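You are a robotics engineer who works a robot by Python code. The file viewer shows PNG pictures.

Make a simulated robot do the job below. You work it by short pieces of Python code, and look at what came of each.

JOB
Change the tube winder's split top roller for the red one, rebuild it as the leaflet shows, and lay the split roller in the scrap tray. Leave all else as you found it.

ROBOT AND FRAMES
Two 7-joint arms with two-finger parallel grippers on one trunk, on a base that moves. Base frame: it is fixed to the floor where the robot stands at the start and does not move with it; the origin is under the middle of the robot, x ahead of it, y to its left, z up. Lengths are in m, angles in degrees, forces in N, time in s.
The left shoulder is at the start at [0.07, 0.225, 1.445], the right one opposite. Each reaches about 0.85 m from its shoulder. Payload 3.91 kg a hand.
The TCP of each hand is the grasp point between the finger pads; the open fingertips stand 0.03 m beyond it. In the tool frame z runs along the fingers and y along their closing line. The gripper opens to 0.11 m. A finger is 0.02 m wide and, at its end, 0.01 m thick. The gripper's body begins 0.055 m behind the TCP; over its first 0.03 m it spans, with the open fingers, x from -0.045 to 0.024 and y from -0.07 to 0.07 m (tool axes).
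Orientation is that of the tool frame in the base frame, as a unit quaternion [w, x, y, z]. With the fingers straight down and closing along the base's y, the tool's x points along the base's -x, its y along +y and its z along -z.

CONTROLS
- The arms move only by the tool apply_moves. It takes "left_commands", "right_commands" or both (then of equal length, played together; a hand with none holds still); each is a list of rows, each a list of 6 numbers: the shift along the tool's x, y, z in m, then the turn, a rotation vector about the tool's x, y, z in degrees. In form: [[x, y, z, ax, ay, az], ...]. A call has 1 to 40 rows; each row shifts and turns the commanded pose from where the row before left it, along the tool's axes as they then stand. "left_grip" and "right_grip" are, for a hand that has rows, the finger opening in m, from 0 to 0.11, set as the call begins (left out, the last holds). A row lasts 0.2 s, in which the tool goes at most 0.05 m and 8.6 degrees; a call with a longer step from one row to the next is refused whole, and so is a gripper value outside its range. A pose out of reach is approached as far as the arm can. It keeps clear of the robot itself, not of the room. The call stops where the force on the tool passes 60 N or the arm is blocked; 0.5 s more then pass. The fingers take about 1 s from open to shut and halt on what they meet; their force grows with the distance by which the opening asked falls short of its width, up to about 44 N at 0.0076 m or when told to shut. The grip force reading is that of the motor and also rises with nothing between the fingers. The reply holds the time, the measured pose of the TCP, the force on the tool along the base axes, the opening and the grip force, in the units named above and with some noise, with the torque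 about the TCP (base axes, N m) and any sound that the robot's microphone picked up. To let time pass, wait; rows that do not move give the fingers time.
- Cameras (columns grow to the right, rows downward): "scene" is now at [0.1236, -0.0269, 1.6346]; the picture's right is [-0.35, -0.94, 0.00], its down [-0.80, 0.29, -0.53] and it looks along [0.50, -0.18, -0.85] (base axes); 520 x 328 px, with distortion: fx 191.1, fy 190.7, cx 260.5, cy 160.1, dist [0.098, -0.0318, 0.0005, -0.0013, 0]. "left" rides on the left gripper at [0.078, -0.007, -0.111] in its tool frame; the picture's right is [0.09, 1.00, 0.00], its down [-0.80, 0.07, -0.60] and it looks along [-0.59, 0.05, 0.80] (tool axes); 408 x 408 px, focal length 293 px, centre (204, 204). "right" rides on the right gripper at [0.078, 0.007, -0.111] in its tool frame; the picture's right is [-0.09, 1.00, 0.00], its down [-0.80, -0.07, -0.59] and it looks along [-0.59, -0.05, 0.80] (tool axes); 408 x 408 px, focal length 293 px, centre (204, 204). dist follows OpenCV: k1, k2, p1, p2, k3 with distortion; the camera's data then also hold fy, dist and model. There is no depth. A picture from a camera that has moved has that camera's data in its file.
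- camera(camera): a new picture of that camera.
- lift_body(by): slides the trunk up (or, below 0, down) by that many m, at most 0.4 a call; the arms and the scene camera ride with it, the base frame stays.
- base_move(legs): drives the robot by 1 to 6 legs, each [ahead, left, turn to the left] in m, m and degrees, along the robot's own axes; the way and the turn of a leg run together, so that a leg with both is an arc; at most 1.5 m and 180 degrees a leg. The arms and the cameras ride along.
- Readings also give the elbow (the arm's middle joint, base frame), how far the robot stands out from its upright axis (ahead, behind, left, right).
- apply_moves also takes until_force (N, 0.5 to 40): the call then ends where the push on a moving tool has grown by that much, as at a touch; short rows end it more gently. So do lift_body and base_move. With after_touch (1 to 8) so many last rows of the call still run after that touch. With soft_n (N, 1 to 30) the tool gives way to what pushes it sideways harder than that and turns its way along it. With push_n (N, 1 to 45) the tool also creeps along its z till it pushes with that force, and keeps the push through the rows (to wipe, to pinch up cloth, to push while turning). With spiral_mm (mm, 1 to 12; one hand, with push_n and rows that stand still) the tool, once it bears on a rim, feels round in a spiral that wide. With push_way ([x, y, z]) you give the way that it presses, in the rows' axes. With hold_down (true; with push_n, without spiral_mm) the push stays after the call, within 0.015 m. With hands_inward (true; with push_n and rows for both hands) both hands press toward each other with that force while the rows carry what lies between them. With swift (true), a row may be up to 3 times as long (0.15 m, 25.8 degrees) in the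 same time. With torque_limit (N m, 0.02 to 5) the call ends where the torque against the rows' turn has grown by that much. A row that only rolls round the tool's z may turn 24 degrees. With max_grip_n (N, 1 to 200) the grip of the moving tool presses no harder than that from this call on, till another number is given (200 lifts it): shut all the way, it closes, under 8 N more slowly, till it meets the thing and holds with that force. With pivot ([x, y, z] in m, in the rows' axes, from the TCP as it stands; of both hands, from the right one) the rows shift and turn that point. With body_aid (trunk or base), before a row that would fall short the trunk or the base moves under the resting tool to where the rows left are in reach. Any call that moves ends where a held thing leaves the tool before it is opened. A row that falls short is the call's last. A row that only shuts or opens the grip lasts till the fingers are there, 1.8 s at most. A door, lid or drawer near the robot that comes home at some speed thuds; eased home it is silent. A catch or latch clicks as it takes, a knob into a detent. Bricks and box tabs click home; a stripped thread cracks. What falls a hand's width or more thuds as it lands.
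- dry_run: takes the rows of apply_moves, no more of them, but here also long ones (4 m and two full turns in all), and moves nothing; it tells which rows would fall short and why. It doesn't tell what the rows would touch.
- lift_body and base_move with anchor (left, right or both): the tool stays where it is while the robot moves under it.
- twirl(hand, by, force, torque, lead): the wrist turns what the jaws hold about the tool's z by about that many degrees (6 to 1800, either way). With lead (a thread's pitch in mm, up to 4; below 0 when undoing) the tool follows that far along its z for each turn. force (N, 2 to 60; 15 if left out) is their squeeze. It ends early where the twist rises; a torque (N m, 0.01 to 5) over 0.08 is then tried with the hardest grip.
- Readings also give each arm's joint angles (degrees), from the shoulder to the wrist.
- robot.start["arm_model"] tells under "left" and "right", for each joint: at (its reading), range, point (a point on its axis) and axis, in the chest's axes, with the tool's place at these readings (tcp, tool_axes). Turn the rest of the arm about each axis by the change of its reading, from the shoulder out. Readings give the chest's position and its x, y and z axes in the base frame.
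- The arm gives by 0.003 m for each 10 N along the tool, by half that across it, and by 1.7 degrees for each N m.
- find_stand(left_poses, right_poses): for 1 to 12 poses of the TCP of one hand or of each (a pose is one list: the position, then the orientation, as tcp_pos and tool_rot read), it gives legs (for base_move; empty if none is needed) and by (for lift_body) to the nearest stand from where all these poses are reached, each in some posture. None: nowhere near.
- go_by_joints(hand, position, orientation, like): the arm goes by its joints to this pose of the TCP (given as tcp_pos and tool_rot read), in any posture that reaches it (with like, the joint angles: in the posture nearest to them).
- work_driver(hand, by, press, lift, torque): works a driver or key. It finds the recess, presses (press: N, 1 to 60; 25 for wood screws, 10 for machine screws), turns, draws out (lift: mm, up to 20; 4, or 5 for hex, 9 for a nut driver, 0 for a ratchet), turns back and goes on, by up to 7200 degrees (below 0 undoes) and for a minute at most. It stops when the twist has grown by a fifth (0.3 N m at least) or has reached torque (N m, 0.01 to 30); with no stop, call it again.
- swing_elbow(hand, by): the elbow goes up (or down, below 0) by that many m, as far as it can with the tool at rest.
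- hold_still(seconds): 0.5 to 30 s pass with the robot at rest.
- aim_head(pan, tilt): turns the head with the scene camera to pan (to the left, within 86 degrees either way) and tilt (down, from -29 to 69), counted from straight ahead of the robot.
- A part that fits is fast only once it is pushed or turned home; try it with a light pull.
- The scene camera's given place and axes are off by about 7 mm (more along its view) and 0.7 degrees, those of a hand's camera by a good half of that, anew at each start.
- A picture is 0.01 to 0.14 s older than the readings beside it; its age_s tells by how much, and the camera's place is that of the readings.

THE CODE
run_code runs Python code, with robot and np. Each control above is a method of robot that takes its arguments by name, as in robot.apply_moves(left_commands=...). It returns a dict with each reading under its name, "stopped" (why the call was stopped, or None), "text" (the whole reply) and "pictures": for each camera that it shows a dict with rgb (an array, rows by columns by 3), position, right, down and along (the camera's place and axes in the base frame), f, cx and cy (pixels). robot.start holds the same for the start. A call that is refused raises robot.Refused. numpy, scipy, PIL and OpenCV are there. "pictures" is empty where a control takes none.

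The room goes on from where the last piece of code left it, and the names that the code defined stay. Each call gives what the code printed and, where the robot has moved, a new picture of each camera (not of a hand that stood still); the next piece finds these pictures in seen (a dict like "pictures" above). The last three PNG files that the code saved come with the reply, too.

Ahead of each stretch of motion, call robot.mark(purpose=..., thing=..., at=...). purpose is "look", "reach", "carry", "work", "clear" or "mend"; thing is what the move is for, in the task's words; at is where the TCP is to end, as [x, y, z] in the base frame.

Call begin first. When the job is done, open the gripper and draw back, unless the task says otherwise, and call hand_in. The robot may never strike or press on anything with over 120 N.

Request:
begin()

```text
The code runs in /workdir/runs/start0.
t: 0.0
left_tcp_pos: [0.3691, 0.0724, 1.0607]
left_tool_rot: [0.0, 0.0, 1.0, 0.0]
left_force: [-0.6, 0.8, -0.3]
left_moment: [-0.01, 0.02, -0.05]
left_grip_width: 0.1101
left_grip_force: 0.0
left_joint angles: [-6.8, 0.1, -24.0, 116.7, -7.8, -110.5, 31.2]
left_elbow: [0.0513, 0.2163, 1.1463]
right_tcp_pos: [0.4904, -0.3718, 0.9811]
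right_tool_rot: [-0.001, 0.0, 1.0, 0.0]
right_force: [0.0, 0.5, 0.1]
right_moment: [-0.01, -0.03, 0.01]
right_grip_width: 0.1101
right_grip_force: 0.1
right_joint angles: [11.1, 3.7, 19.3, 84.3, -1.7, -95.9, -18.0]
right_elbow: [0.1422, -0.2537, 1.157]
trunk travel left (down, up): [-0.94, 0.0]
robot x, y, heading: [-0.0009, 0.0012, 0.0]
stands out: [0.536, 0.265, 0.285, 0.441]
chest position: [0.0055, -0.0018, 1.444]
chest axes: [[1.0, 0.0, -0.0029], [0.0, 1.0, 0.0009], [0.0029, -0.0009, 1.0]]
head pan, tilt: [-20.3, 57.9]
at 0 s; pictures: scene, right, left
```

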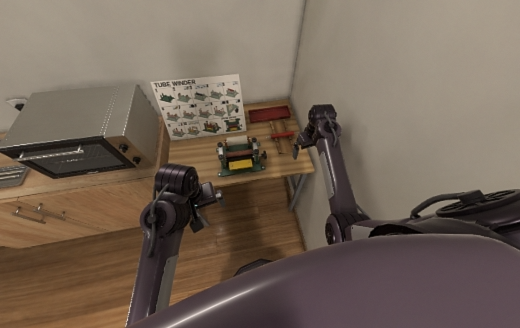

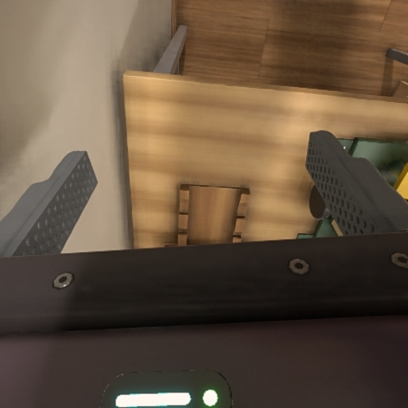

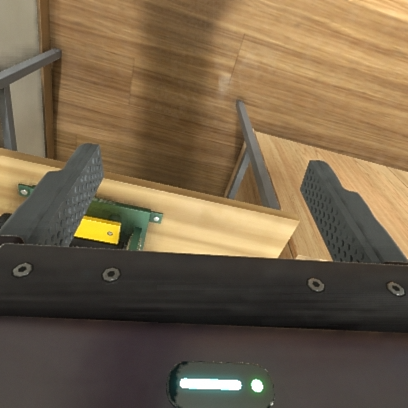

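```python
from PIL import Image
import cv2, os
print(os.getcwd())
print(robot.start.keys())
p=robot.start['pictures']
for k,v in p.items():
    print(k,{a:(b if a!='rgb' else b.shape) for a,b in v.items()})
im=Image.fromarray(p['scene']['rgb'])
im.crop((140,60,340,200)).resize((1400,980),Image.LANCZOS).save('a.png')
print(robot.start['arm_model'])
```

```text
/workdir/runs/start0
dict_keys(['stopped', 'text', 't', 'left_tcp_pos', 'left_tool_rot', 'left_force', 'left_moment', 'left_grip_width', 'left_grip_force', 'left_joint angles', 'left_elbow', 'right_tcp_pos', 'right_tool_rot', 'right_force', 'right_moment', 'right_grip_width', 'right_grip_force', 'right_joint angles', 'right_elbow', 'trunk travel left (down, up)', 'robot x, y, heading', 'stands out', 'chest position', 'chest axes', 'head pan, tilt', 'pictures', 'arm_model'])
scene {'position': array([ 0.1236, -0.0269,  1.6346]), 'right': array([-3.467e-01, -9.380e-01,  2.000e-04]), 'down': array([-0.7958,  0.2941, -0.5294]), 'along': array([ 0.4965, -0.1837, -0.8484]), 'f': 191.1, 'cx': 260.5, 'cy': 160.1, 'fy': 190.7, 'dist': array([ 0.098 , -0.0318,  0.0005, -0.0013,  0.    ]), 'model': 'radial', 'age_s': 0.047, 'rgb': (328, 520, 3)}
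right {'position': array([ 0.4113, -0.3636,  1.0925]), 'right': array([ 8.720e-02,  9.962e-01, -8.000e-04]), 'down': array([ 0.8013, -0.0696,  0.5942]), 'along': array([ 0.5919, -0.0524, -0.8043]), 'f': 292.7, 'cx': 204.0, 'cy': 204.0, 'age_s': 0.027, 'rgb': (408, 408, 3)}
left {'position': array([0.2899, 0.0657, 1.1723]), 'right': array([-0.0877,  0.9961,  0.0014]), 'down': array([0.801 , 0.0698, 0.5947]), 'along': array([ 0.5923,  0.0533, -0.8039]), 'f': 292.7, 'cx': 204.0, 'cy': 204.0, 'age_s': 0.038, 'rgb': (408, 408, 3)}
{'left': {'at': [-6.79, 0.07, -24.01, 116.65, -7.82, -110.49, 31.2], 'range': [[-66.0, 170.0], [-23.0, 147.0], [-147.0, 147.0], [2.0, 144.0], [-84.0, 84.0], [-115.0, 115.0], [-172.0, 172.0]], 'point': [[0.0658, 0.1563, 0.0002], [0.0658, 0.2263, 0.0002], [0.0554, 0.2263, -0.0892], [0.0494, 0.2183, -0.2999], [0.3013, 0.1109, -0.2185], [0.3613, 0.0745, -0.1919], [0.3615, 0.0745, -0.2469]], 'axis': [[0.0, -1.0, 0.0009], [0.9933, -0.0001, -0.1153], [0.1153, -0.0004, 0.9933], [-0.4044, -0.9134, 0.0466], [-0.3039, 0.1823, 0.9351], [-0.518, -0.8554, -0.0016], [-0.0048, 0.001, 1.0]], 'slides': [False, False, False, False, False, False, False], 'tcp': [0.3622, 0.0743, -0.3819], 'tool_axes': [[-1.0, -0.0001, -0.0048], [-0.0001, 1.0, -0.001], [0.0048, -0.001, -1.0]]}, 'right': {'at': [11.15, 3.73, 19.29, 84.3, -1.66, -95.95, -17.99], 'range': [[-66.0, 170.0], [-23.0, 147.0], [-147.0, 147.0], [2.0, 144.0], [-84.0, 84.0], [-115.0, 115.0], [-172.0, 172.0]], 'point': [[0.0658, -0.1537, 0.0005], [0.0658, -0.2237, 0.0006], [0.0834, -0.2296, -0.0875], [0.143, -0.2501, -0.2888], [0.4118, -0.3461, -0.2778], [0.4827, -0.3691, -0.2696], [0.483, -0.3692, -0.3246]], 'axis': [[0.0, -1.0, 0.0009], [-0.9806, -0.0002, -0.1962], [0.1958, -0.066, -0.9784], [-0.3361, -0.9418, -0.0037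], [0.1034, -0.033, -0.9941], [-0.3089, -0.9511, -0.0006], [0.0048, -0.001, -1.0]], 'slides': [False, False, False, False, False, False, False], 'tcp': [0.4837, -0.3693, -0.4596], 'tool_axes': [[-1.0, 0.0001, -0.0048], [0.0001, 1.0, -0.001], [0.0048, -0.001, -1.0]]}}
at 0 s; pictures: a.png
```

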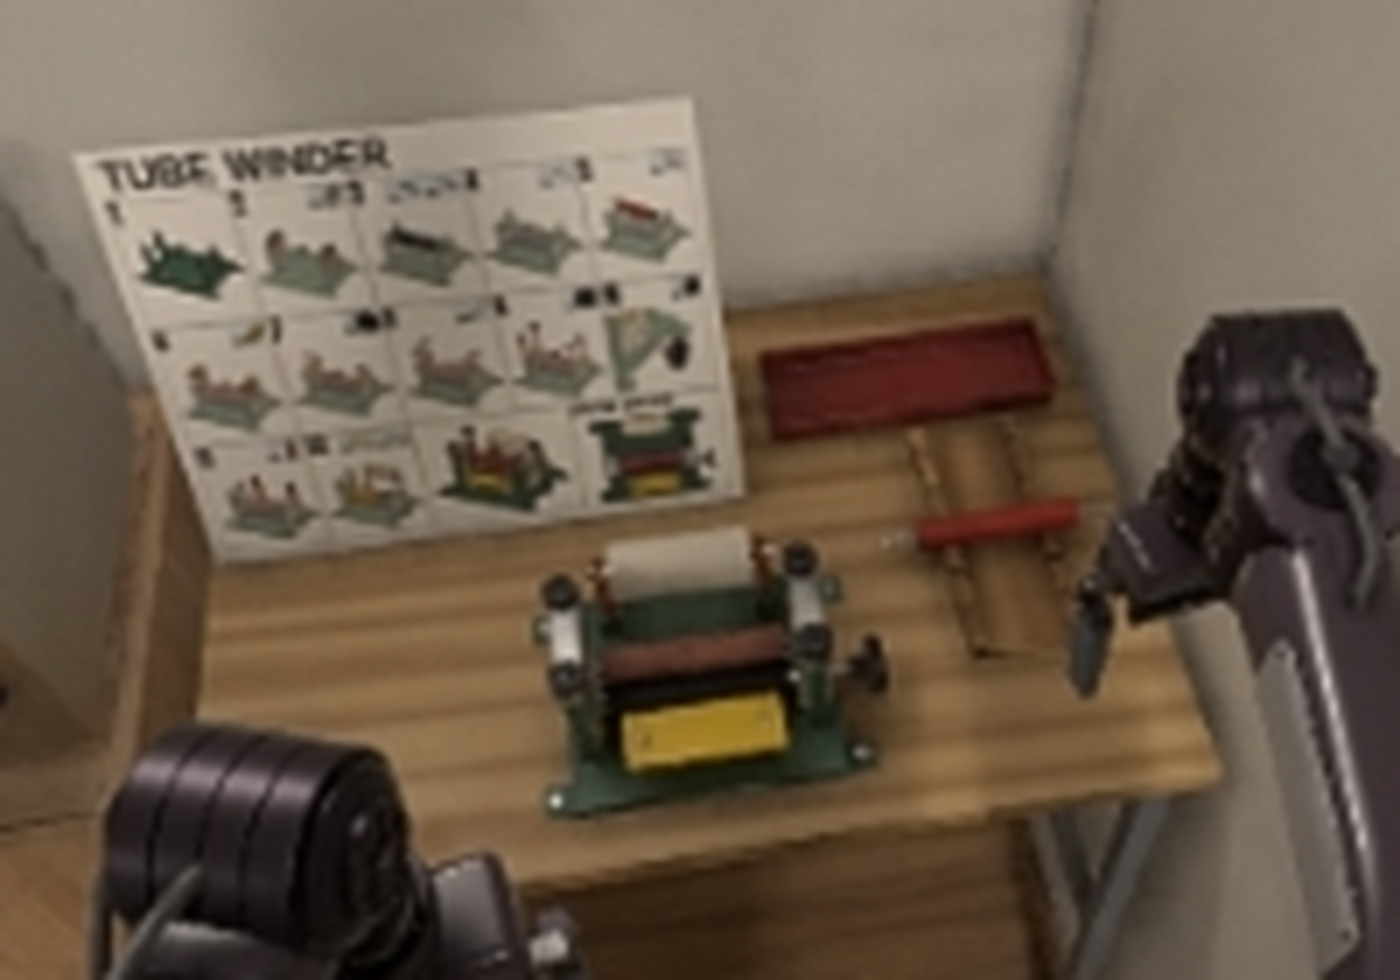

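```python
from scipy.spatial.transform import Rotation as Rot, Slerp
np.set_printoptions(precision=4,suppress=True,linewidth=160)
def ray(c,u,v):
    if 'dist' in c:
        K=np.array([[c['f'],0,c['cx']],[0,c['fy'],c['cy']],[0,0,1.]])
        x,y=cv2.undistortPoints(np.array([[[u,v]]],float),K,np.array(c['dist'],float))[0,0]
    else:
        x,y=(u-c['cx'])/c['f'],(v-c['cy'])/c['f']
    d=x*np.array(c['right'])+y*np.array(c['down'])+np.array(c['along'])
    return np.array(c['position']),d/np.linalg.norm(d)
def proj(c,P):
    P=np.atleast_2d(P)-np.array(c['position'])
    X=np.c_[P@c['right'],P@c['down'],P@c['along']]
    if 'dist' in c:
        K=np.array([[c['f'],0,c['cx']],[0,c['fy'],c['cy']],[0,0,1.]])
        return cv2.projectPoints(X,np.zeros(3),np.zeros(3),K,np.array(c['dist'],float))[0][:,0]
    return np.c_[X[:,0]/X[:,2]*c['f']+c['cx'],X[:,1]/X[:,2]*c['f']+c['cy']]
def tri(*obs):
    A=np.zeros((3,3));b=np.zeros(3);rs=[ray(*o) for o in obs]
    for o,d in rs:
        M=np.eye(3)-np.outer(d,d);A+=M;b+=M@o
    P=np.linalg.solve(A,b)
    return P,[round(float(np.linalg.norm(np.cross(P-o,d))),4) for o,d in rs]
def onz(c,u,v,z):
    o,d=ray(c,u,v);return o+d*(z-o[2])/d[2]
S0,R0,L0=p['scene'],p['right'],p['left']
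print('table FR',tri((S0,314.3,171),(R0,124,72)))
print('bolt FL',tri((S0,219.4,174.3),(L0,157,219)))
print('bolt FR',tri((S0,263.1,167.4),(L0,24,190)))
print('rack',tri((S0,279.3,153.5),(R0,249,189)))
def sc(a,b): return 140+a/7-0.43,60+b/7-0.43
for z in (0.72,0.75,0.78):
  print(z)
  for n,a,b in [('leaf BL',215,563),('leaf BR',745,497),('tray FL',772,440),('tray FR',1053,398),('tray BR',1035,320),('table BR',1040,275),('red L',920,535),('red R',1075,512)]:
    print(n,onz(S0,*sc(a,b),z))
```

```text
table FR (array([ 0.4753, -0.4537,  0.7622]), [0.0004, 0.0004])
bolt FL (array([0.6192, 0.0118, 0.7772]), [0.0017, 0.0017])
bolt FR (array([ 0.5896, -0.2131,  0.7596]), [0.0012, 0.0012])
rack (array([ 0.6307, -0.3237,  0.7716]), [0.002, 0.002])
0.72
leaf BL [0.9749 0.2256 0.72  ]
leaf BR [ 0.8938 -0.2156  0.72  ]
tray FL [ 0.9498 -0.2599  0.72  ]
tray FR [ 0.9081 -0.5227  0.72  ]
tray BR [ 1.0084 -0.5496  0.72  ]
table BR [ 1.0646 -0.5803  0.72  ]
red L [ 0.7999 -0.3455  0.72  ]
red R [ 0.7762 -0.4831  0.72  ]
0.75
leaf BL [0.947  0.2173 0.75  ]
leaf BR [ 0.8685 -0.2094  0.75  ]
tray FL [ 0.9227 -0.2522  0.75  ]
tray FR [ 0.8824 -0.5064  0.75  ]
tray BR [ 0.9794 -0.5325  0.75  ]
table BR [ 1.0337 -0.5622  0.75  ]
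red L [ 0.7777 -0.3351  0.75  ]
red R [ 0.7548 -0.4681  0.75  ]
0.78
leaf BL [0.919  0.2091 0.78  ]
leaf BR [ 0.8433 -0.2032  0.78  ]
tray FL [ 0.8956 -0.2446  0.78  ]
tray FR [ 0.8567 -0.4901  0.78  ]
tray BR [ 0.9504 -0.5153  0.78  ]
table BR [ 1.0028 -0.544   0.78  ]
red L [ 0.7555 -0.3246  0.78  ]
red R [ 0.7334 -0.4532  0.78  ]
at 0 s; pictures: none, as the robot has not moved
```

```python
th=np.radians(-10.5)
TX=np.array([np.cos(th),np.sin(th),0]);TY=np.array([-np.sin(th),np.cos(th),0]);TZ=np.array([0,0,1.])
def T(P): return np.array([P@TX,P@TY,P[2]])
for n,c,u,v,z in [('L base',L0,50,5,0),('L base',L0,55,150,0),('R base',R0,177,5,0),('S base',S0,297,218,0),('S base',S0,304,245,0),('table FL',L0,298,220,.762),('table FR',R0,124,72,.762),('table R',R0,133,247,.762),('table F',R0,400,98,.762),('table F',L0,5,151,.762)]:
    P=onz(c,u,v,z);print(n,P,T(P))
Image.fromarray(S0['rgb']).resize((1560,984),Image.LANCZOS).save('a.png')
Image.fromarray(np.hstack([L0['rgb'][::-1,::-1],R0['rgb'][::-1,::-1]])).resize((1632,816),Image.LANCZOS).save('b.png')
def qd(yaw,pitch=0):
    R=Rot.from_euler('z',yaw,degrees=True)*Rot.from_euler('y',-pitch,degrees=True)*Rot.from_quat([0,1,0,0])
    x,y,z,w=R.as_quat();return [w,x,y,z]
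def B(X,Y,Z): return X*TX+Y*TY+Z*TZ
print(robot.find_stand(left_poses=[list(B(0.68,0.1,0.86))+qd(-10.5),list(B(0.68,0.1,1.0))+qd(-10.5)],right_poses=[list(B(0.68,-0.1,0.86))+qd(-10.5),list(B(0.81,-0.25,0.79))+qd(-10.5),list(B(1.0,-0.21,0.8))+qd(-10.5,20)]))
```

```text
L base [ 0.3809 -0.4368  0.    ] [ 0.4541 -0.3601  0.    ]
L base [ 0.9171 -0.5326  0.    ] [ 0.9988 -0.3566  0.    ]
R base [ 0.4466 -0.4513  0.    ] [ 0.5214 -0.3623  0.    ]
S base [ 0.4355 -0.4695  0.    ] [ 0.5138 -0.3822  0.    ]
S base [ 0.2333 -0.4281  0.    ] [ 0.3074 -0.3785  0.    ]
table FL [0.6134 0.2663 0.762 ] [0.5546 0.3737 0.762 ]
table FR [ 0.475 -0.454  0.762] [ 0.5498 -0.3598  0.762 ]
table R [ 0.7287 -0.5039  0.762 ] [ 0.8084 -0.3627  0.762 ]
table F [ 0.528  -0.1563  0.762 ] [ 0.5476 -0.0574  0.762 ]
table F [ 0.5178 -0.2205  0.762 ] [ 0.5493 -0.1225  0.762 ]
{'stopped': None, 'text': 'legs: [[0.3, -0.075, 0.0]]\nby: -0.4', 'legs': [[0.3, -0.075, 0.0]], 'by': -0.4, 'pictures': {}}
at 0 s; pictures: scene, a.png, b.png
```

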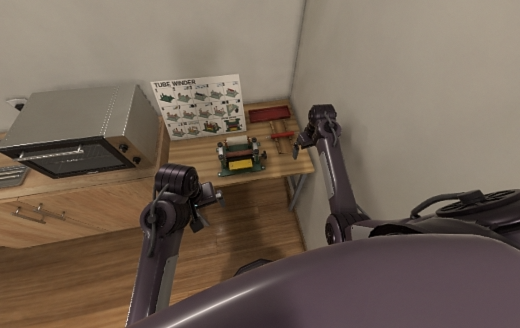

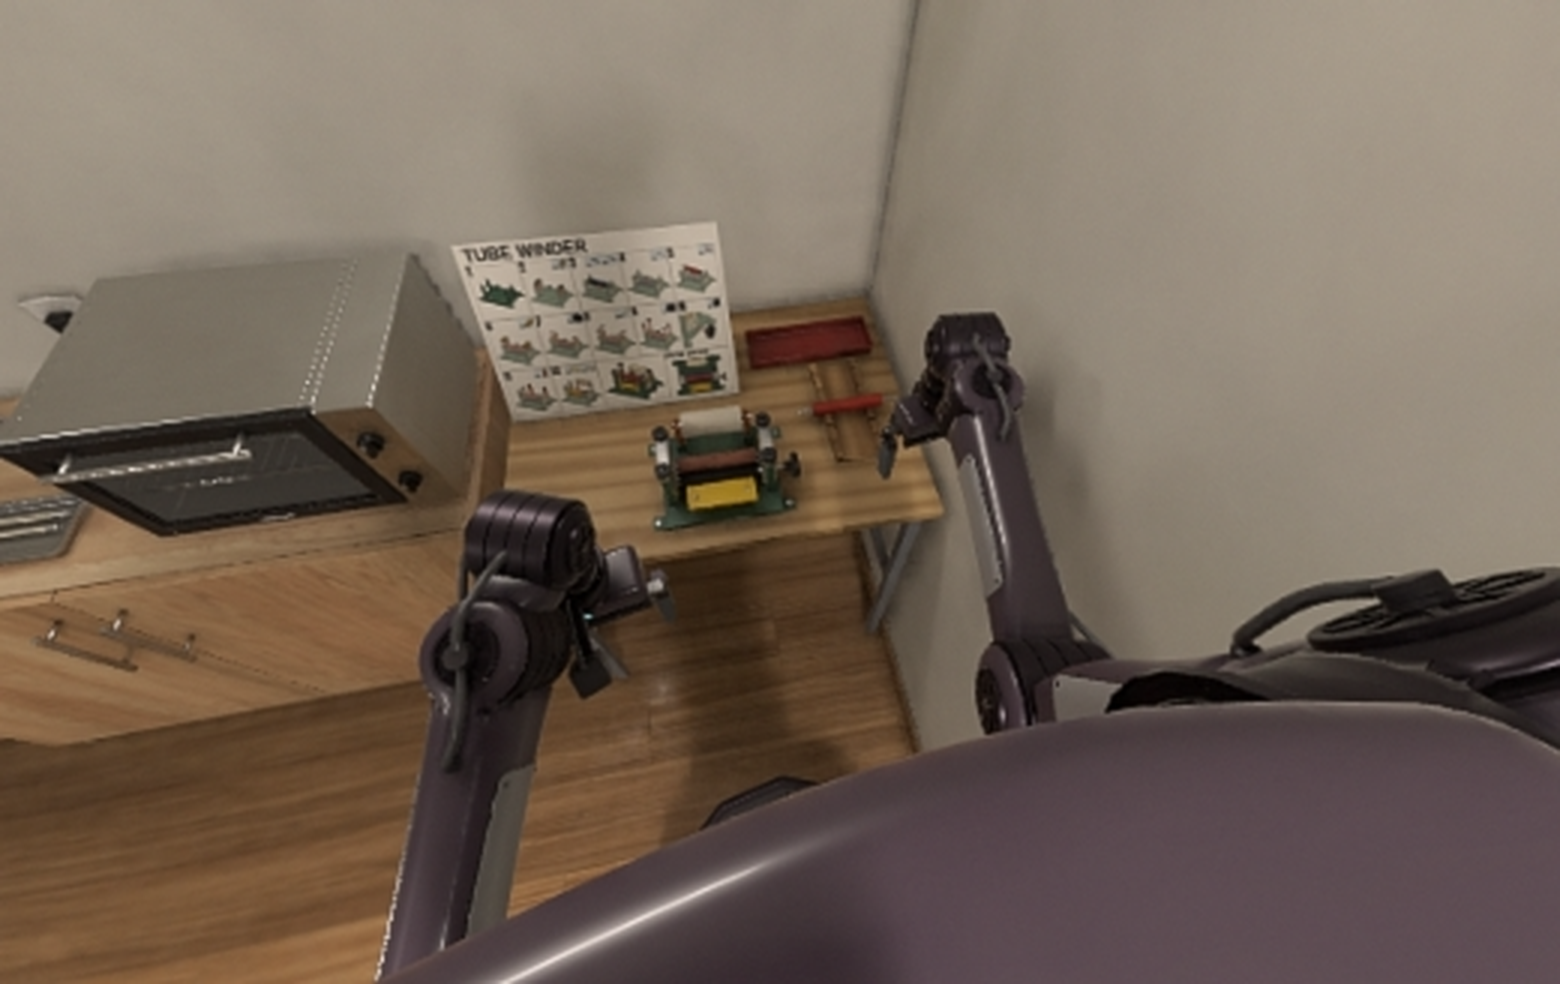

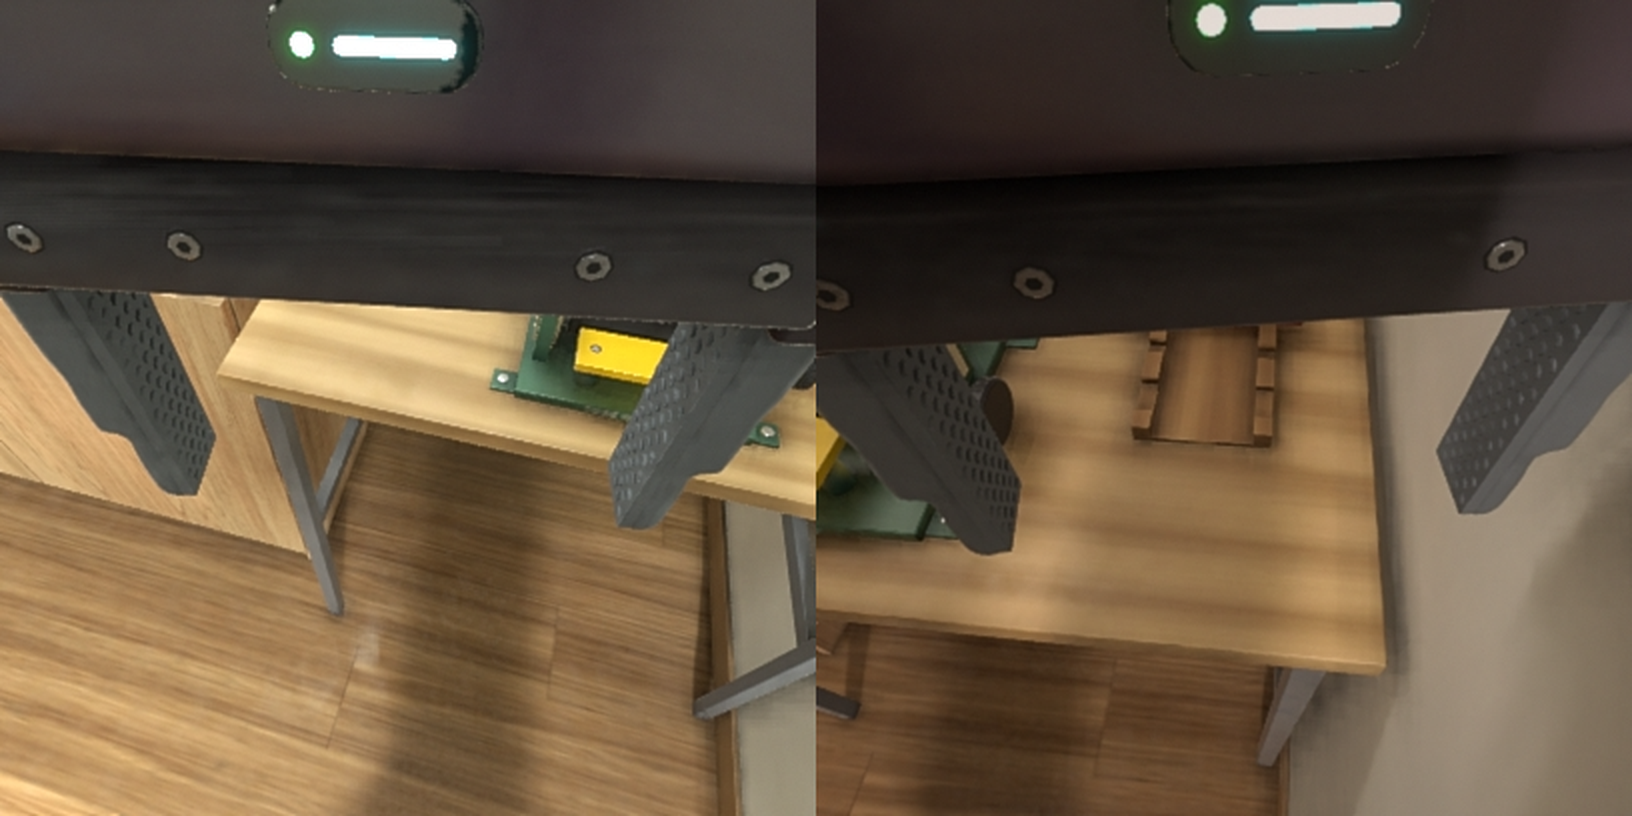

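```python
ST=dict(robot.start)
LOG=[]
def upd(r):
    global ST
    for k,v in r.items():
        if k!='pictures': ST[k]=v
    return r
def q2R(q): return Rot.from_quat([q[1],q[2],q[3],q[0]])
def R2q(R):
    x,y,z,w=R.as_quat();return [float(w),float(x),float(y),float(z)]
def pose(h): return np.array(ST[h+'_tcp_pos'],float),q2R(ST[h+'_tool_rot'])
RD=Rot.from_quat([0,1,0,0])
RT=Rot.from_euler('z',-10.5,degrees=True)
def ori(yaw=0,pitch=0,roll=0):
    # table-frame orientation: fingers down, pitched forward about Y, rolled about X, yawed about Z
    return RT*Rot.from_euler('z',yaw,degrees=True)*Rot.from_euler('x',roll,degrees=True)*Rot.from_euler('y',-pitch,degrees=True)*RD
def dense(h,wps,blend=0.03,start=None):
    P0,Q0=start if start is not None else pose(h)
    Ps=[P0]+[np.array(w[0],float) for w in wps];Qs=[Q0]
    for w in wps: Qs.append(w[1] if w[1] is not None else Qs[-1])
    L=[max(np.linalg.norm(Ps[i+1]-Ps[i]),np.degrees((Qs[i].inv()*Qs[i+1]).magnitude())*0.05/8.6,1e-6) for i in range(len(wps))]
    s=np.r_[0,np.cumsum(L)];sl=Slerp(s,Rot.concatenate(Qs));Ps=np.array(Ps)
    def lin(t): return np.array([np.interp(t,s,Ps[:,k]) for k in range(3)])
    def f(u):
        t=min(max(u,0),1)*s[-1];P=lin(t)
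        for i in range(1,len(s)-1):
            b=min(blend,L[i-1]/2,L[i]/2)
            if b>1e-5 and abs(t-s[i])<b:
                w=(t-s[i]+b)/(2*b);P=(1-w)**2*lin(s[i]-b)+2*w*(1-w)*Ps[i]+w*w*lin(s[i]+b)
        return P,sl(t)
    return f,s[-1]
def mkrows(f,n,ease=True):
    us=np.linspace(0,1,n+1)
    if ease and n>=4:
        v=np.ones(n);v[0]=0.5;v[-1]=0.35;v[-2]=0.75;us=np.r_[0,np.cumsum(v)]/v.sum()
    out=[];P,Q=f(0)
    for u in us[1:]:
        P2,Q2=f(u);out.append([float(a) for a in np.r_[Q.inv().apply(P2-P),np.degrees((Q.inv()*Q2).as_rotvec())]]);P,Q=P2,Q2
    return out
def plan(left=None,right=None,step=0.04,blend=0.03,ease=True,nmin=1):
    fs={h:dense(h,w,blend) for h,w in (('left',left),('right',right)) if w is not None}
    n=max(int(np.ceil(max(v[1] for v in fs.values())/step)),nmin)
    if ease and n>=3: n+=2
    return {h+'_commands':mkrows(v[0],n,ease) for h,v in fs.items()}
def show(r,hs=('left','right')):
    s='t %.1f stopped=%s'%(r['t'],r['stopped'])
    for h in hs:
        if h+'_tcp_pos' not in r: continue
        P,Q=np.array(r[h+'_tcp_pos']),q2R(r[h+'_tool_rot'])
        s+='\n %s T=%s z=%s y=%s F=%s M=%s w=%.4f gf=%.1f elb=%s j=%s'%(h,T(P),T(Q.apply([0,0,1])).round(3),T(Q.apply([0,1,0])).round(3),T(np.array(r[h+'_force'])).round(1),T(np.array(r[h+'_moment'])).round(2),r[h+'_grip_width'],r[h+'_grip_force'],T(np.array(r[h+'_elbow'])).round(3),np.round(r[h+'_joint angles']).astype(int))
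    known=('t:','left_','right_','trunk travel','robot x','stands out','chest ','head pan')
    extra=[l for l in r['text'].split('\n') if not l.startswith(known)]
    if extra: s+='\n '+' | '.join(extra)
    print(s)
def go(left=None,right=None,step=0.04,blend=0.03,ease=True,nmin=1,quiet=False,**kw):
    c=plan(left,right,step,blend,ease,nmin)
    r=upd(robot.apply_moves(**c,**kw))
    if not quiet: show(r,[h for h,w in (('left',left),('right',right)) if w is not None])
    return r
def dry(left=None,right=None,step=0.04,blend=0.03):
    r=robot.dry_run(**plan(left,right,step,blend));print(r['text']);return r
def mark(purpose,thing,at): robot.mark(purpose=purpose,thing=thing,at=[float(a) for a in at])
def onY(c,u,v,Y):
    o,d=ray(c,u,v);return T(o+d*(Y-o@TY)/(d@TY))
print(T(onz(S0,*sc(215,563),.762)),T(onz(S0,*sc(745,497),.762)))
print(onY(S0,*sc(72,152),0.38),onY(S0,*sc(692,97),-0.047))
Rb=lambda yaw=0,pitch=0: RT.inv()*ori(yaw,pitch)
dry(left=[([0.37,0.14,1.14],Rb(0,45))],right=[([0.40,-0.17,1.10],Rb(0,15))])
```

```text
[0.8811 0.381  0.762 ] [ 0.8817 -0.047   0.762 ]
[1.0355 0.38   1.0232] [ 1.0413 -0.047   1.0216]
right hand would fall short: row 4, 5, 6, 7, 8, 9 (row 4: the arm would meet the robot's body; short by 0.016 m and 1.0 degrees; another posture of the arm reaches the last pose; with body_aid the robot looks for a place from which the rows are in reach)
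at 0 s; pictures: scene
```

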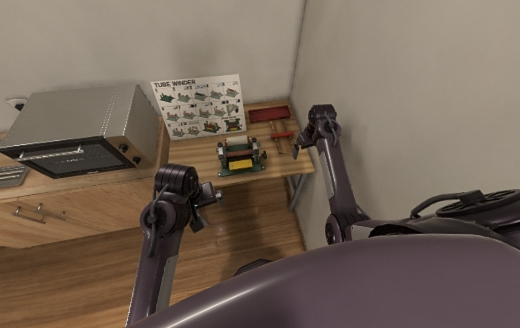

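```python
for Pr,pt in [([0.47,-0.22,1.10],15),([0.47,-0.2,1.10],0),([0.45,-0.25,1.10],10),([0.5,-0.2,1.10],20)]:
    print(Pr,pt);dry(left=[([0.40,0.14,1.14],Rb(0,45))],right=[(Pr,Rb(0,pt))])
AM=robot.start['arm_model']
def fk(h,j):
    m=AM[h];R=Rot.identity();t=np.zeros(3);pts=[]
    for i in range(7):
        p_=R.apply(m['point'][i])+t;a=R.apply(m['axis'][i]);pts.append(p_)
        Ri=Rot.from_rotvec(a/np.linalg.norm(a)*np.radians(j[i]-m['at'][i]))
        R=Ri*R;t=Ri.apply(t-p_)+p_
    return R.apply(m['tcp'])+t,R*Rot.from_matrix(np.array(m['tool_axes']).T),np.array(pts)
```

```text
[0.47, -0.22, 1.1] 15
right hand would fall short: row 5, 6, 7, 8, 9 (row 5: the arm would meet the robot's body; short by 0.008 m and 1.0 degrees; another posture of the arm reaches the last pose; with body_aid the robot looks for a place from which the rows are in reach)
[0.47, -0.2, 1.1] 0
right hand would fall short: row 3, 4, 5, 6, 7, 8, 9 (row 3: the arm would meet the robot's body; short by 0.009 m and 0.0 degrees; another posture of the arm reaches the last pose; with body_aid the robot looks for a place from which the rows are in reach)
[0.45, -0.25, 1.1] 10
right hand would fall short: row 5, 6, 7, 8, 9 (row 5: the arm would meet the robot's body; short by 0.023 m and 1.0 degrees; another posture of the arm reaches the last pose; with body_aid the robot looks for a place from which the rows are in reach)
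[0.5, -0.2, 1.1] 20
right hand would fall short: row 7, 8, 9 (row 7: the arm would meet the robot's body; short by 0.015 m and 1.0 degrees; another posture of the arm reaches the last pose; with body_aid the robot looks for a place from which the rows are in reach)
at 0 s; pictures: scene
```

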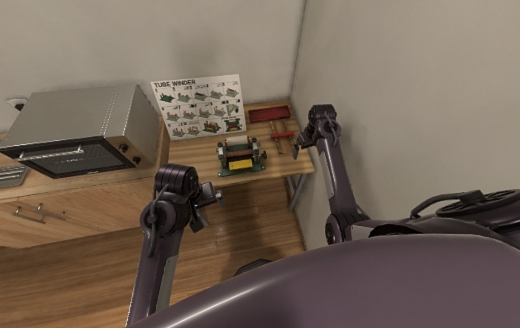

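```python
mark('reach','tube winder',np.array(ST['left_tcp_pos'])+[0.25,0,0])
r=upd(robot.base_move(legs=[[0.25,0.0,0.0]]));show(r);print(r['robot x, y, heading'],r['stands out'])
r=upd(robot.aim_head(pan=-10,tilt=56))
def snap(c):
    r=robot.camera(camera=c);upd(r);return r['pictures'][c]
def avg(c,n=6):
    ps=[snap(c) for i in range(n)]
    o=dict(ps[-1]);o['rgb']=np.mean([q['rgb'].astype(float) for q in ps],0).round().astype(np.uint8)
    for k in ('position','right','down','along'): o[k]=np.mean([q[k] for q in ps],0)
    return o
def crop(c,box,s,name,flip=False,gam=1.0):
    a=(255*(c['rgb']/255.)**gam).astype(np.uint8)
    im=Image.fromarray(a).crop(box);im=im.resize((int(im.width*s),int(im.height*s)),Image.LANCZOS)
    if flip: im=im.rotate(180)
    im.save(name)
S1=avg('scene');L1=avg('left');R1=avg('right')
crop(S1,(150,50,380,250),6,'a.png')
```

```text
t 2.6 stopped=None
 left T=[0.5947 0.1832 1.0599] z=[-0.002  0.002 -1.   ] y=[-0.182  0.983  0.002] F=[-0.6 -0.1  0.5] M=[-0.01 -0.03  0.01] w=0.1101 gf=0.0 elb=[0.256 0.269 1.146] j=[  -7    0  -24  117   -8 -111   31]
 right T=[ 0.7932 -0.2311  0.9808] z=[-0.004  0.001 -1.   ] y=[-0.182  0.983  0.002] F=[-0.3  0.9 -0.2] M=[ 0.   -0.01 -0.01] w=0.1101 gf=0.1 elb=[ 0.433 -0.173  1.155] j=[ 11   4  19  84  -2 -96 -18]
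[0.2492, 0.0047, -0.1] [0.538, 0.265, 0.285, 0.442]
at 4 s; pictures: scene, right, left, a.png
```

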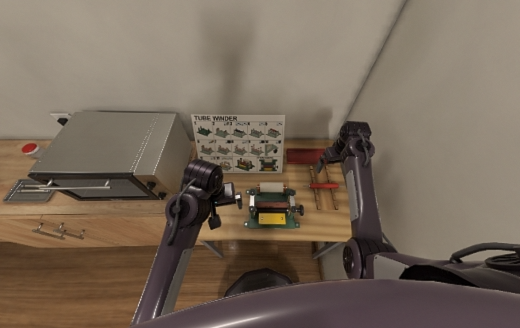

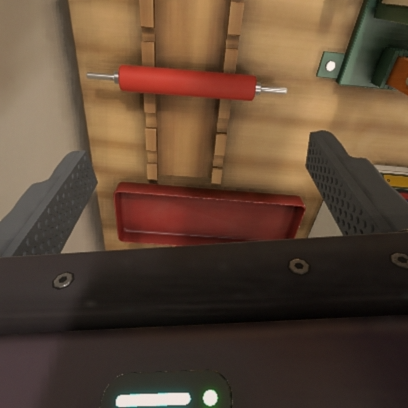

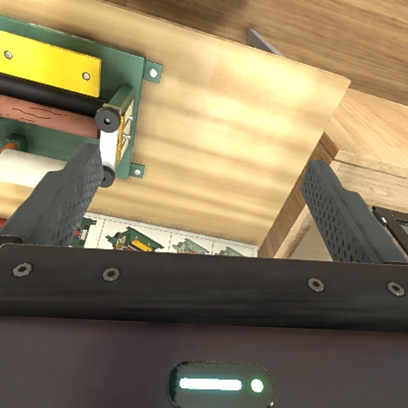

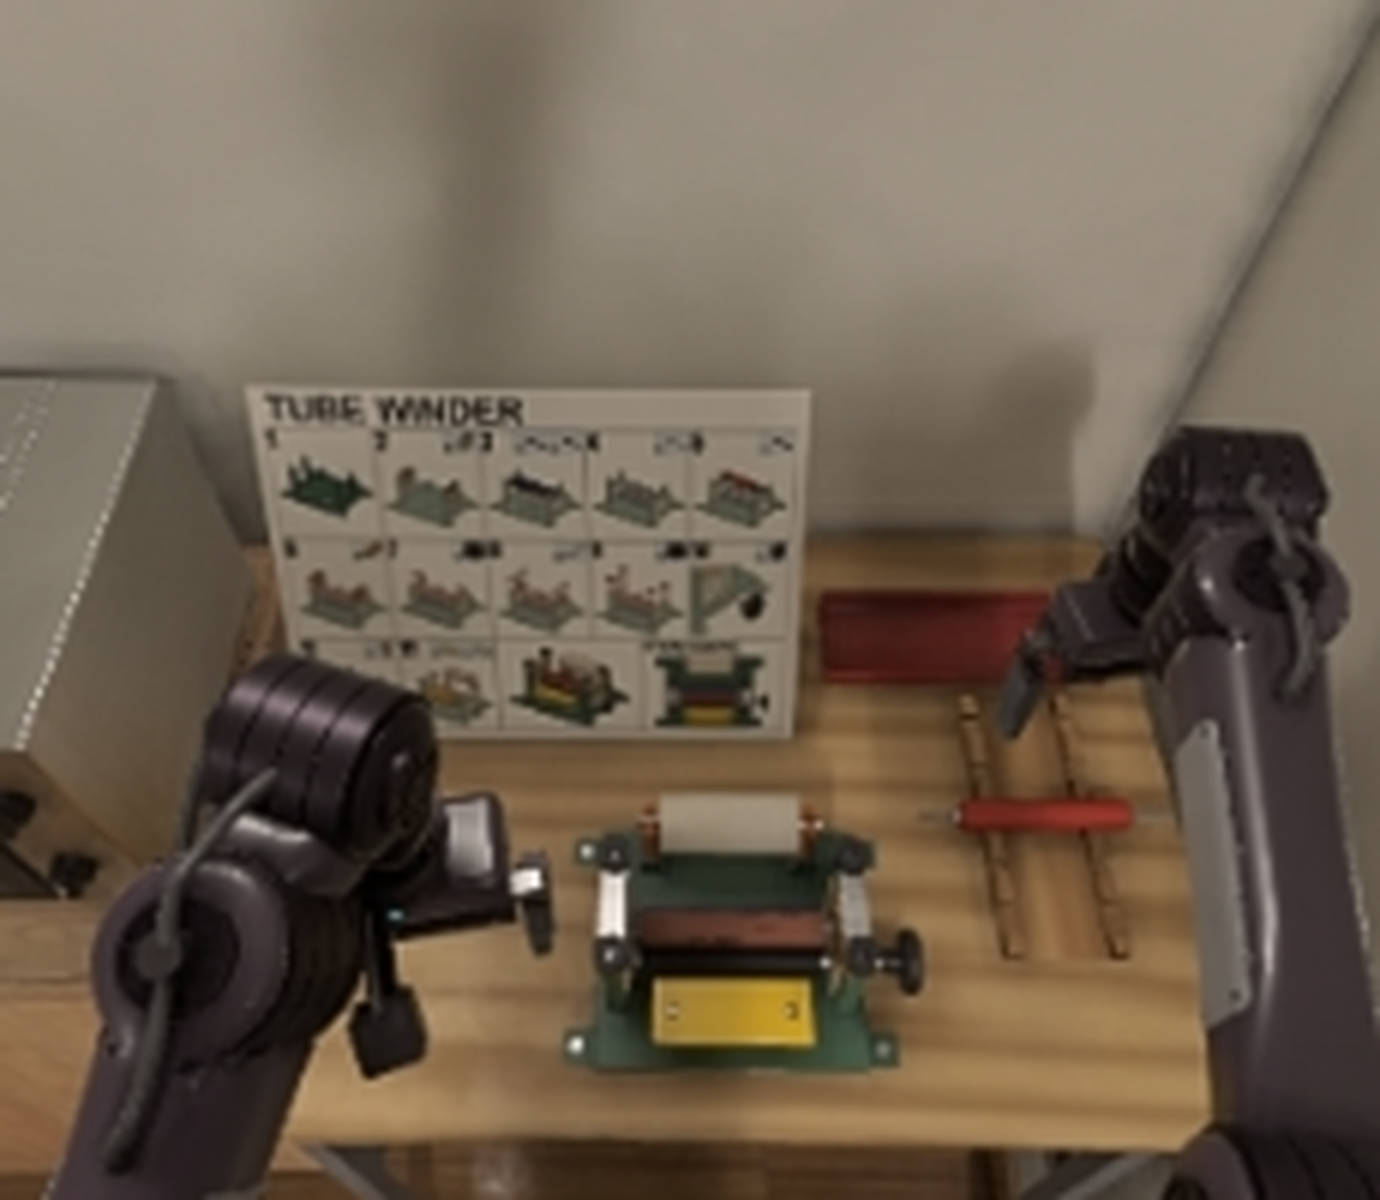

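```python
CAM={'left':np.array([0.078,-0.007,-0.111]),'right':np.array([0.078,0.007,-0.111])}
LC=np.array([0.96,0.167,0.892]);LN=np.array([-0.857,0,0.516]);LU=np.array([0.516,0,0.857])
def leafview(dy,du,d,pitch=40):
    cam=B(*(LC+np.array([0,dy,0])+du*LU+d*LN));Q=ori(0,pitch)
    return cam-Q.apply(CAM['left']),Q
P,Q=leafview(0,-0.005,0.28);print(T(P))
dry(left=[(P,Q)])
mark('look','leaflet',P)
go(left=[(P,Q)])
L2=avg('left')
def rect(c,name,y0=0.39,y1=-0.06,u0=0.16,u1=-0.16,ppm=3500,gam=1.0):
    ys=np.arange(y0,y1,-1/ppm);us=np.arange(u0,u1,-1/ppm)
    YY,UU=np.meshgrid(ys,us)
    Pt=LC[None,None]+UU[...,None]*LU+(YY-LC[1])[...,None]*np.array([0,1,0])
    Pb=Pt[...,0:1]*TX+Pt[...,1:2]*TY+Pt[...,2:3]*TZ
    uv=proj(c,Pb.reshape(-1,3)).reshape(*YY.shape,2).astype(np.float32)
    a=cv2.remap(c['rgb'],uv[...,0],uv[...,1],cv2.INTER_LANCZOS4)
    Image.fromarray((255*(a/255.)**gam).astype(np.uint8)).save(name)
rect(L2,'a.png')
```

```text
[0.8486 0.174  0.9973]
every row is in reach
t 6.6 stopped=None
 left T=[0.8486 0.1742 0.9971] z=[ 0.637  0.001 -0.771] y=[-0.004  1.    -0.001] F=[0.1 0.2 0.8] M=[-0.01  0.03  0.02] w=0.1101 gf=0.0 elb=[0.399 0.325 1.175] j=[ 23   7 -42  74   1 -53  33]
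 left joints allow a turn about the tool's z of: [330.0, -60.0]
at 7 s; pictures: scene, left, a.png
```

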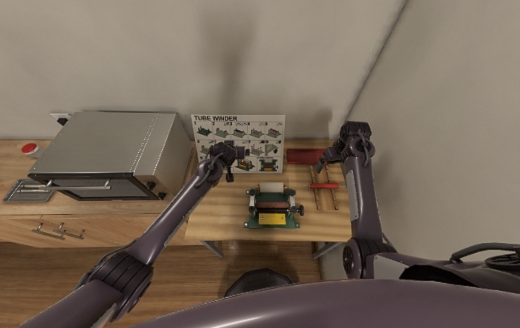

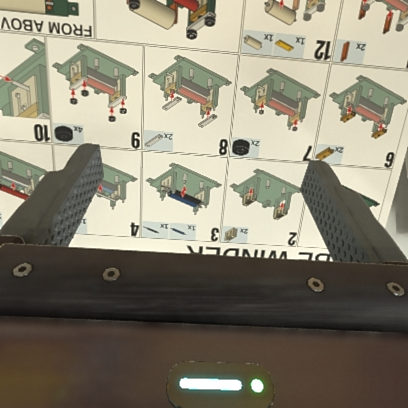

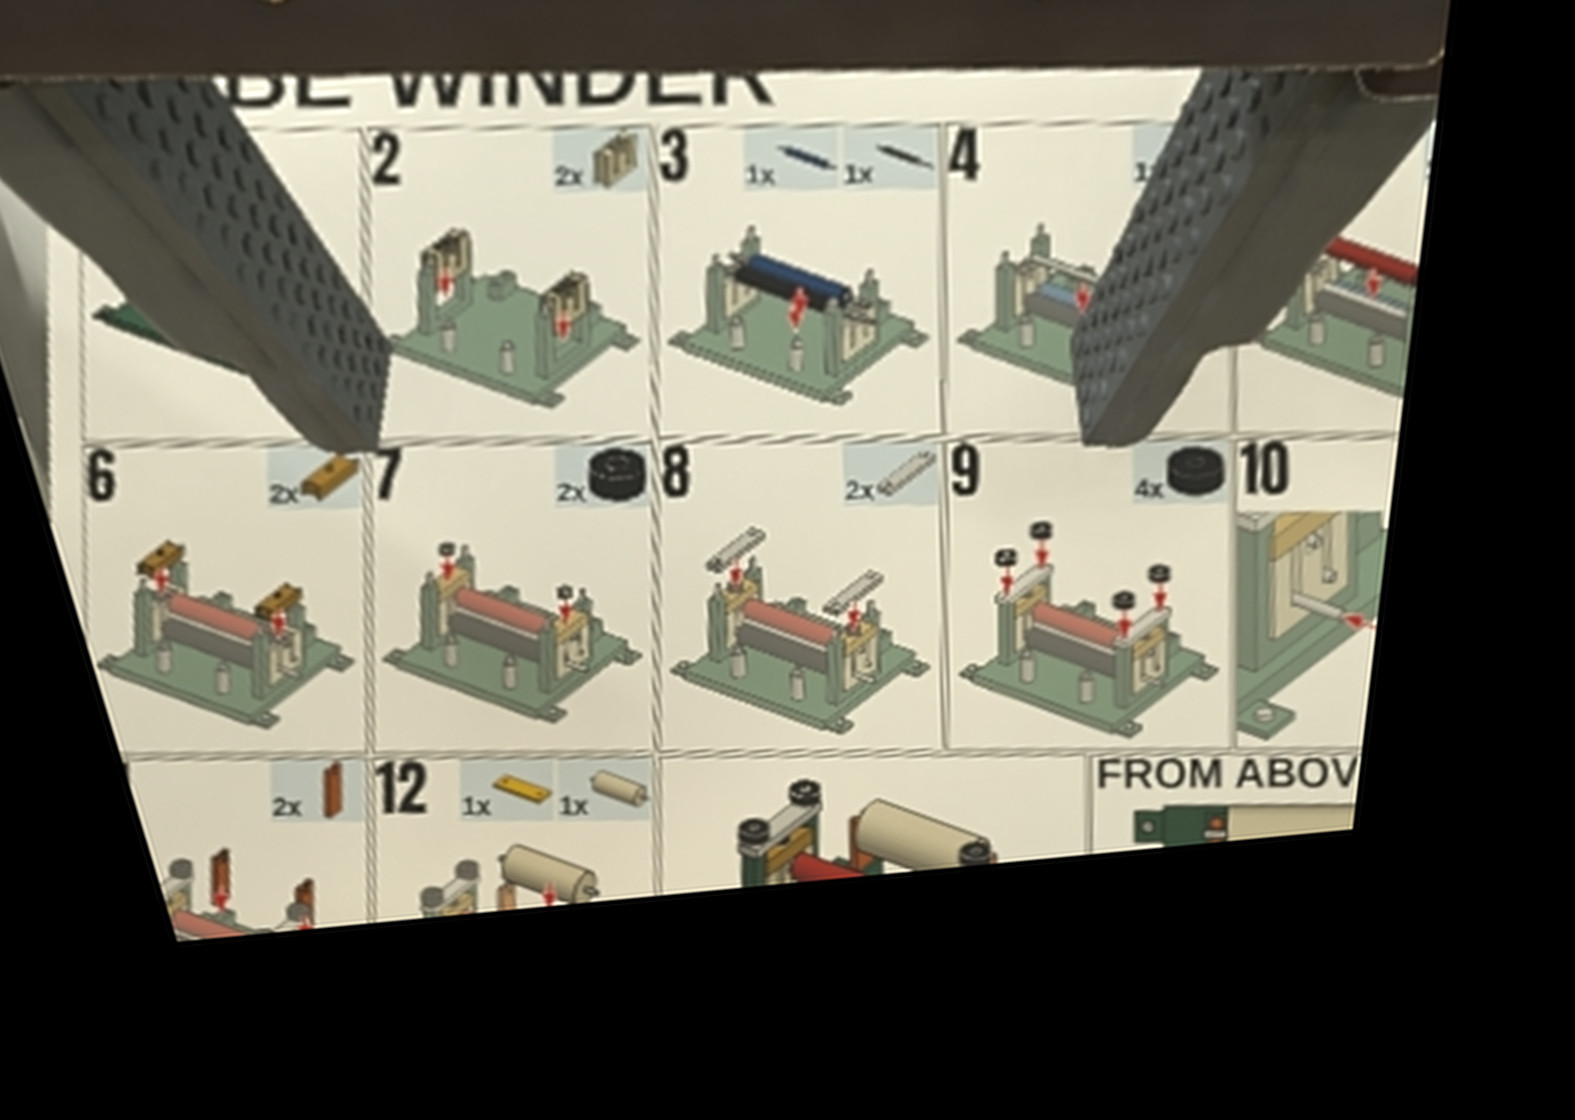

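```python
rect(L2,'a.png',0.375,0.12,0.04,-0.06,6200)
P,Q=leafview(-0.115,0.04,0.215)
mark('look','leaflet',P)
go(left=[(P,Q)])
L3=avg('left')
rect(L3,'b.png',0.21,-0.06,0.14,-0.06,5500)
```

```text
t 9.5 stopped=None
 left T=[0.928  0.058  1.0046] z=[ 0.647 -0.002 -0.763] y=[0.004 1.    0.001] F=[-0.9  0.1 -0.1] M=[ 0.01 -0.02  0.  ] w=0.1101 gf=0.0 elb=[0.502 0.233 1.257] j=[ 47 -14 -56  34  -3 -44  51]
 left joints allow a turn about the tool's z of: [150.0, 0.0]
at 9 s; pictures: scene, left, a.png, b.png
```

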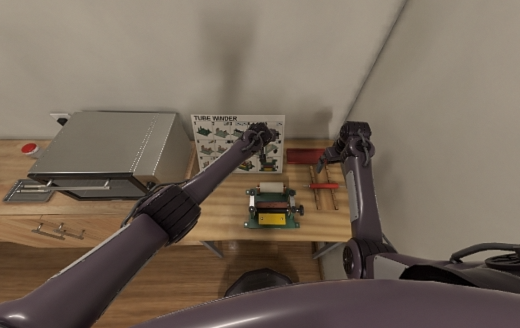

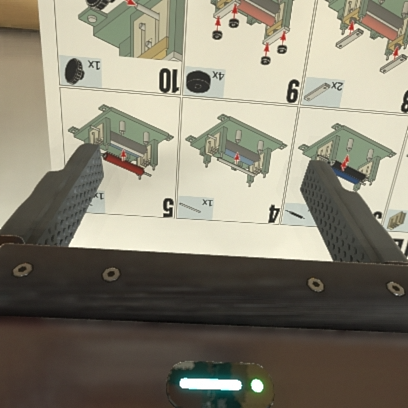

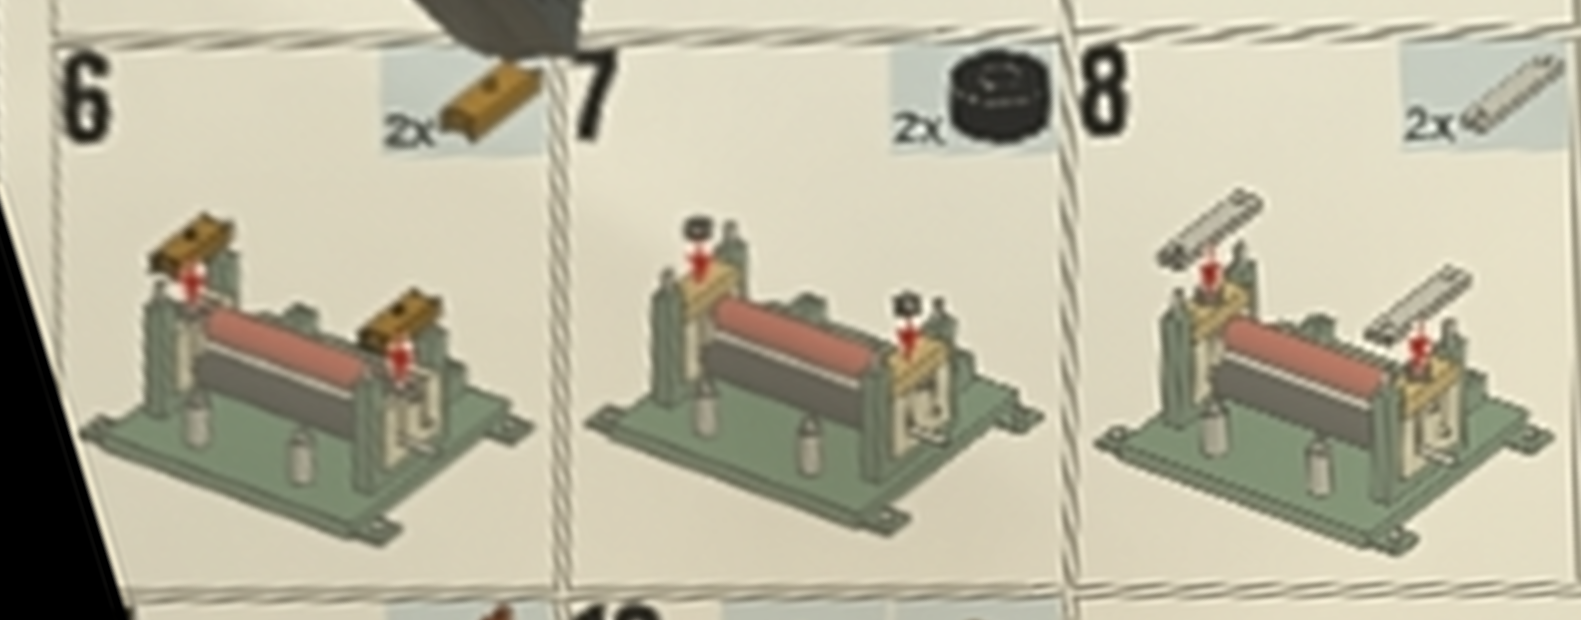

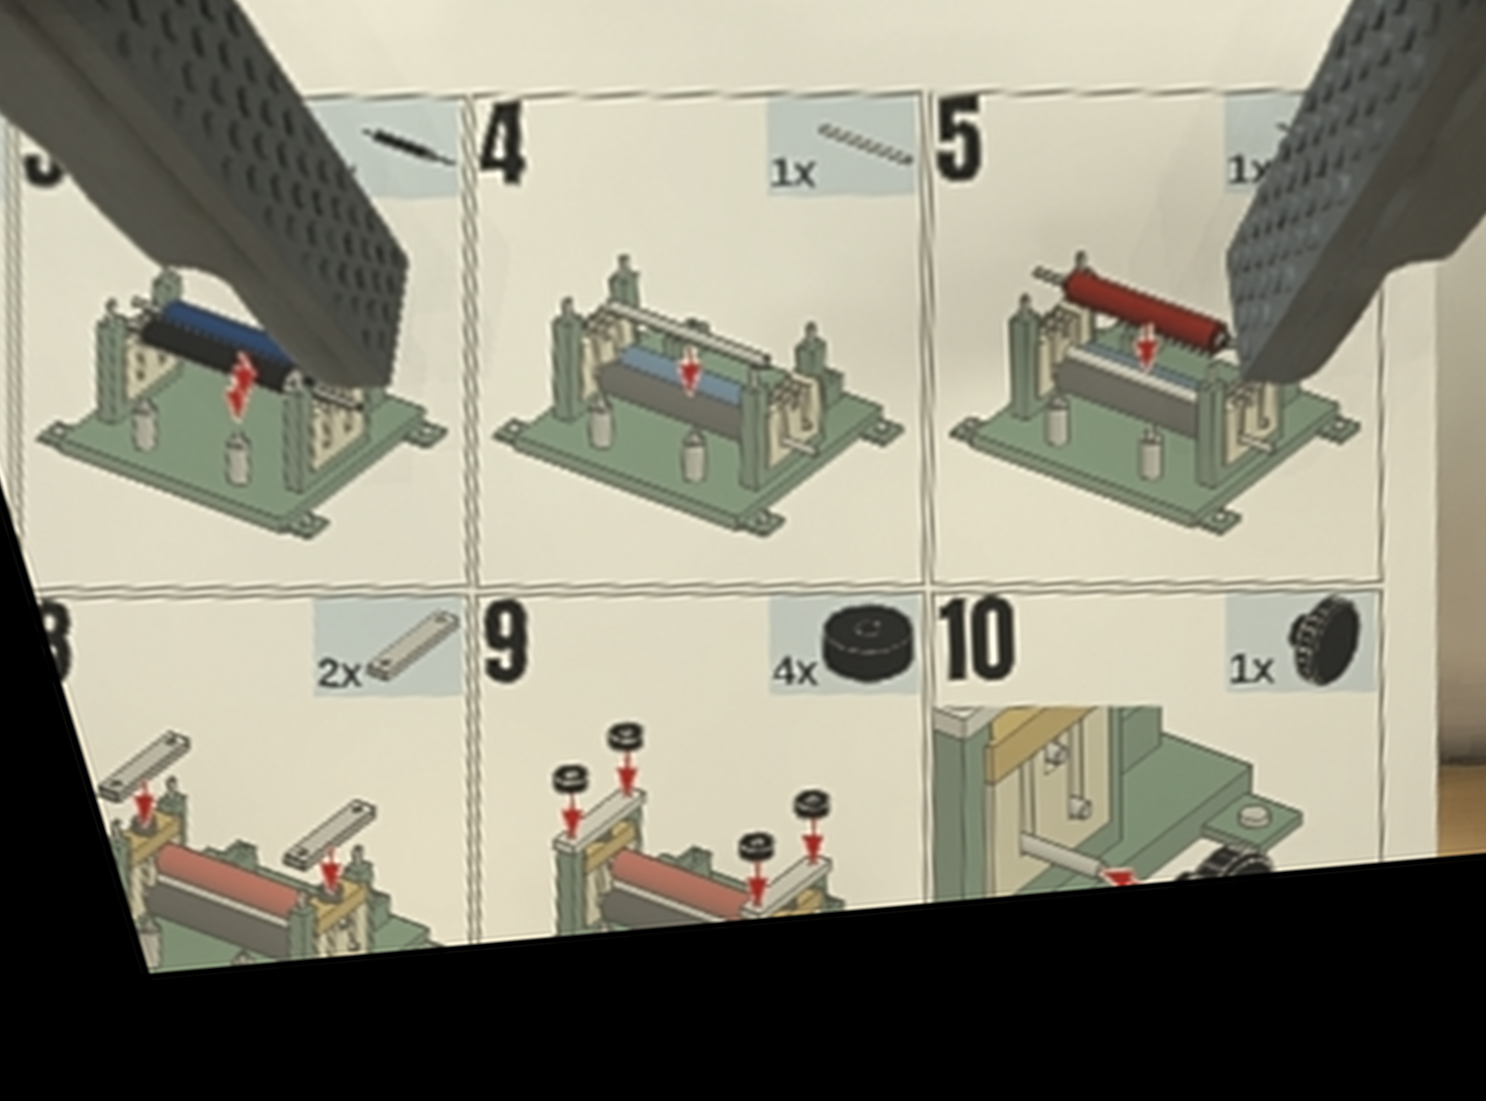

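```python
Q=ori(0,12);P=B(0.775,0.06,1.03)-Q.apply(CAM['left']);print(T(P))
dry(left=[(P,Q)])
mark('look','leaflet',P)
go(left=[(P,Q)])
L4=avg('left')
rect(L4,'b.png',0.25,-0.06,0.0,-0.16,5000)
```

```text
[0.8744 0.067  0.9376]
left hand would fall short: row 2, 3, 4, 5, 6, 7 (row 2: the arm would meet the robot's body; short by 0.007 m and 2.0 degrees; the last pose is in reach with the trunk moved by -0.2 m; with body_aid the robot looks for a place from which the rows are in reach)
t 10.8 stopped=None
 left T=[0.9165 0.061  0.9907] z=[ 0.567 -0.001 -0.823] y=[0.003 1.    0.001] F=[-0.8 -0.   0.6] M=[ 0.01  0.02 -0.02] w=0.1101 gf=0.0 elb=[0.505 0.228 1.263] j=[ 48 -15 -52  31  -7 -46  51]
 left hand out of reach, approached as far as the arm can: row 2 (row 2: the arm would meet the robot's body; short by 0.006 m and 2.0 degrees) | left joints allow a turn about the tool's z of: [100.0, 0.0]
at 11 s; pictures: scene, left, b.png
```

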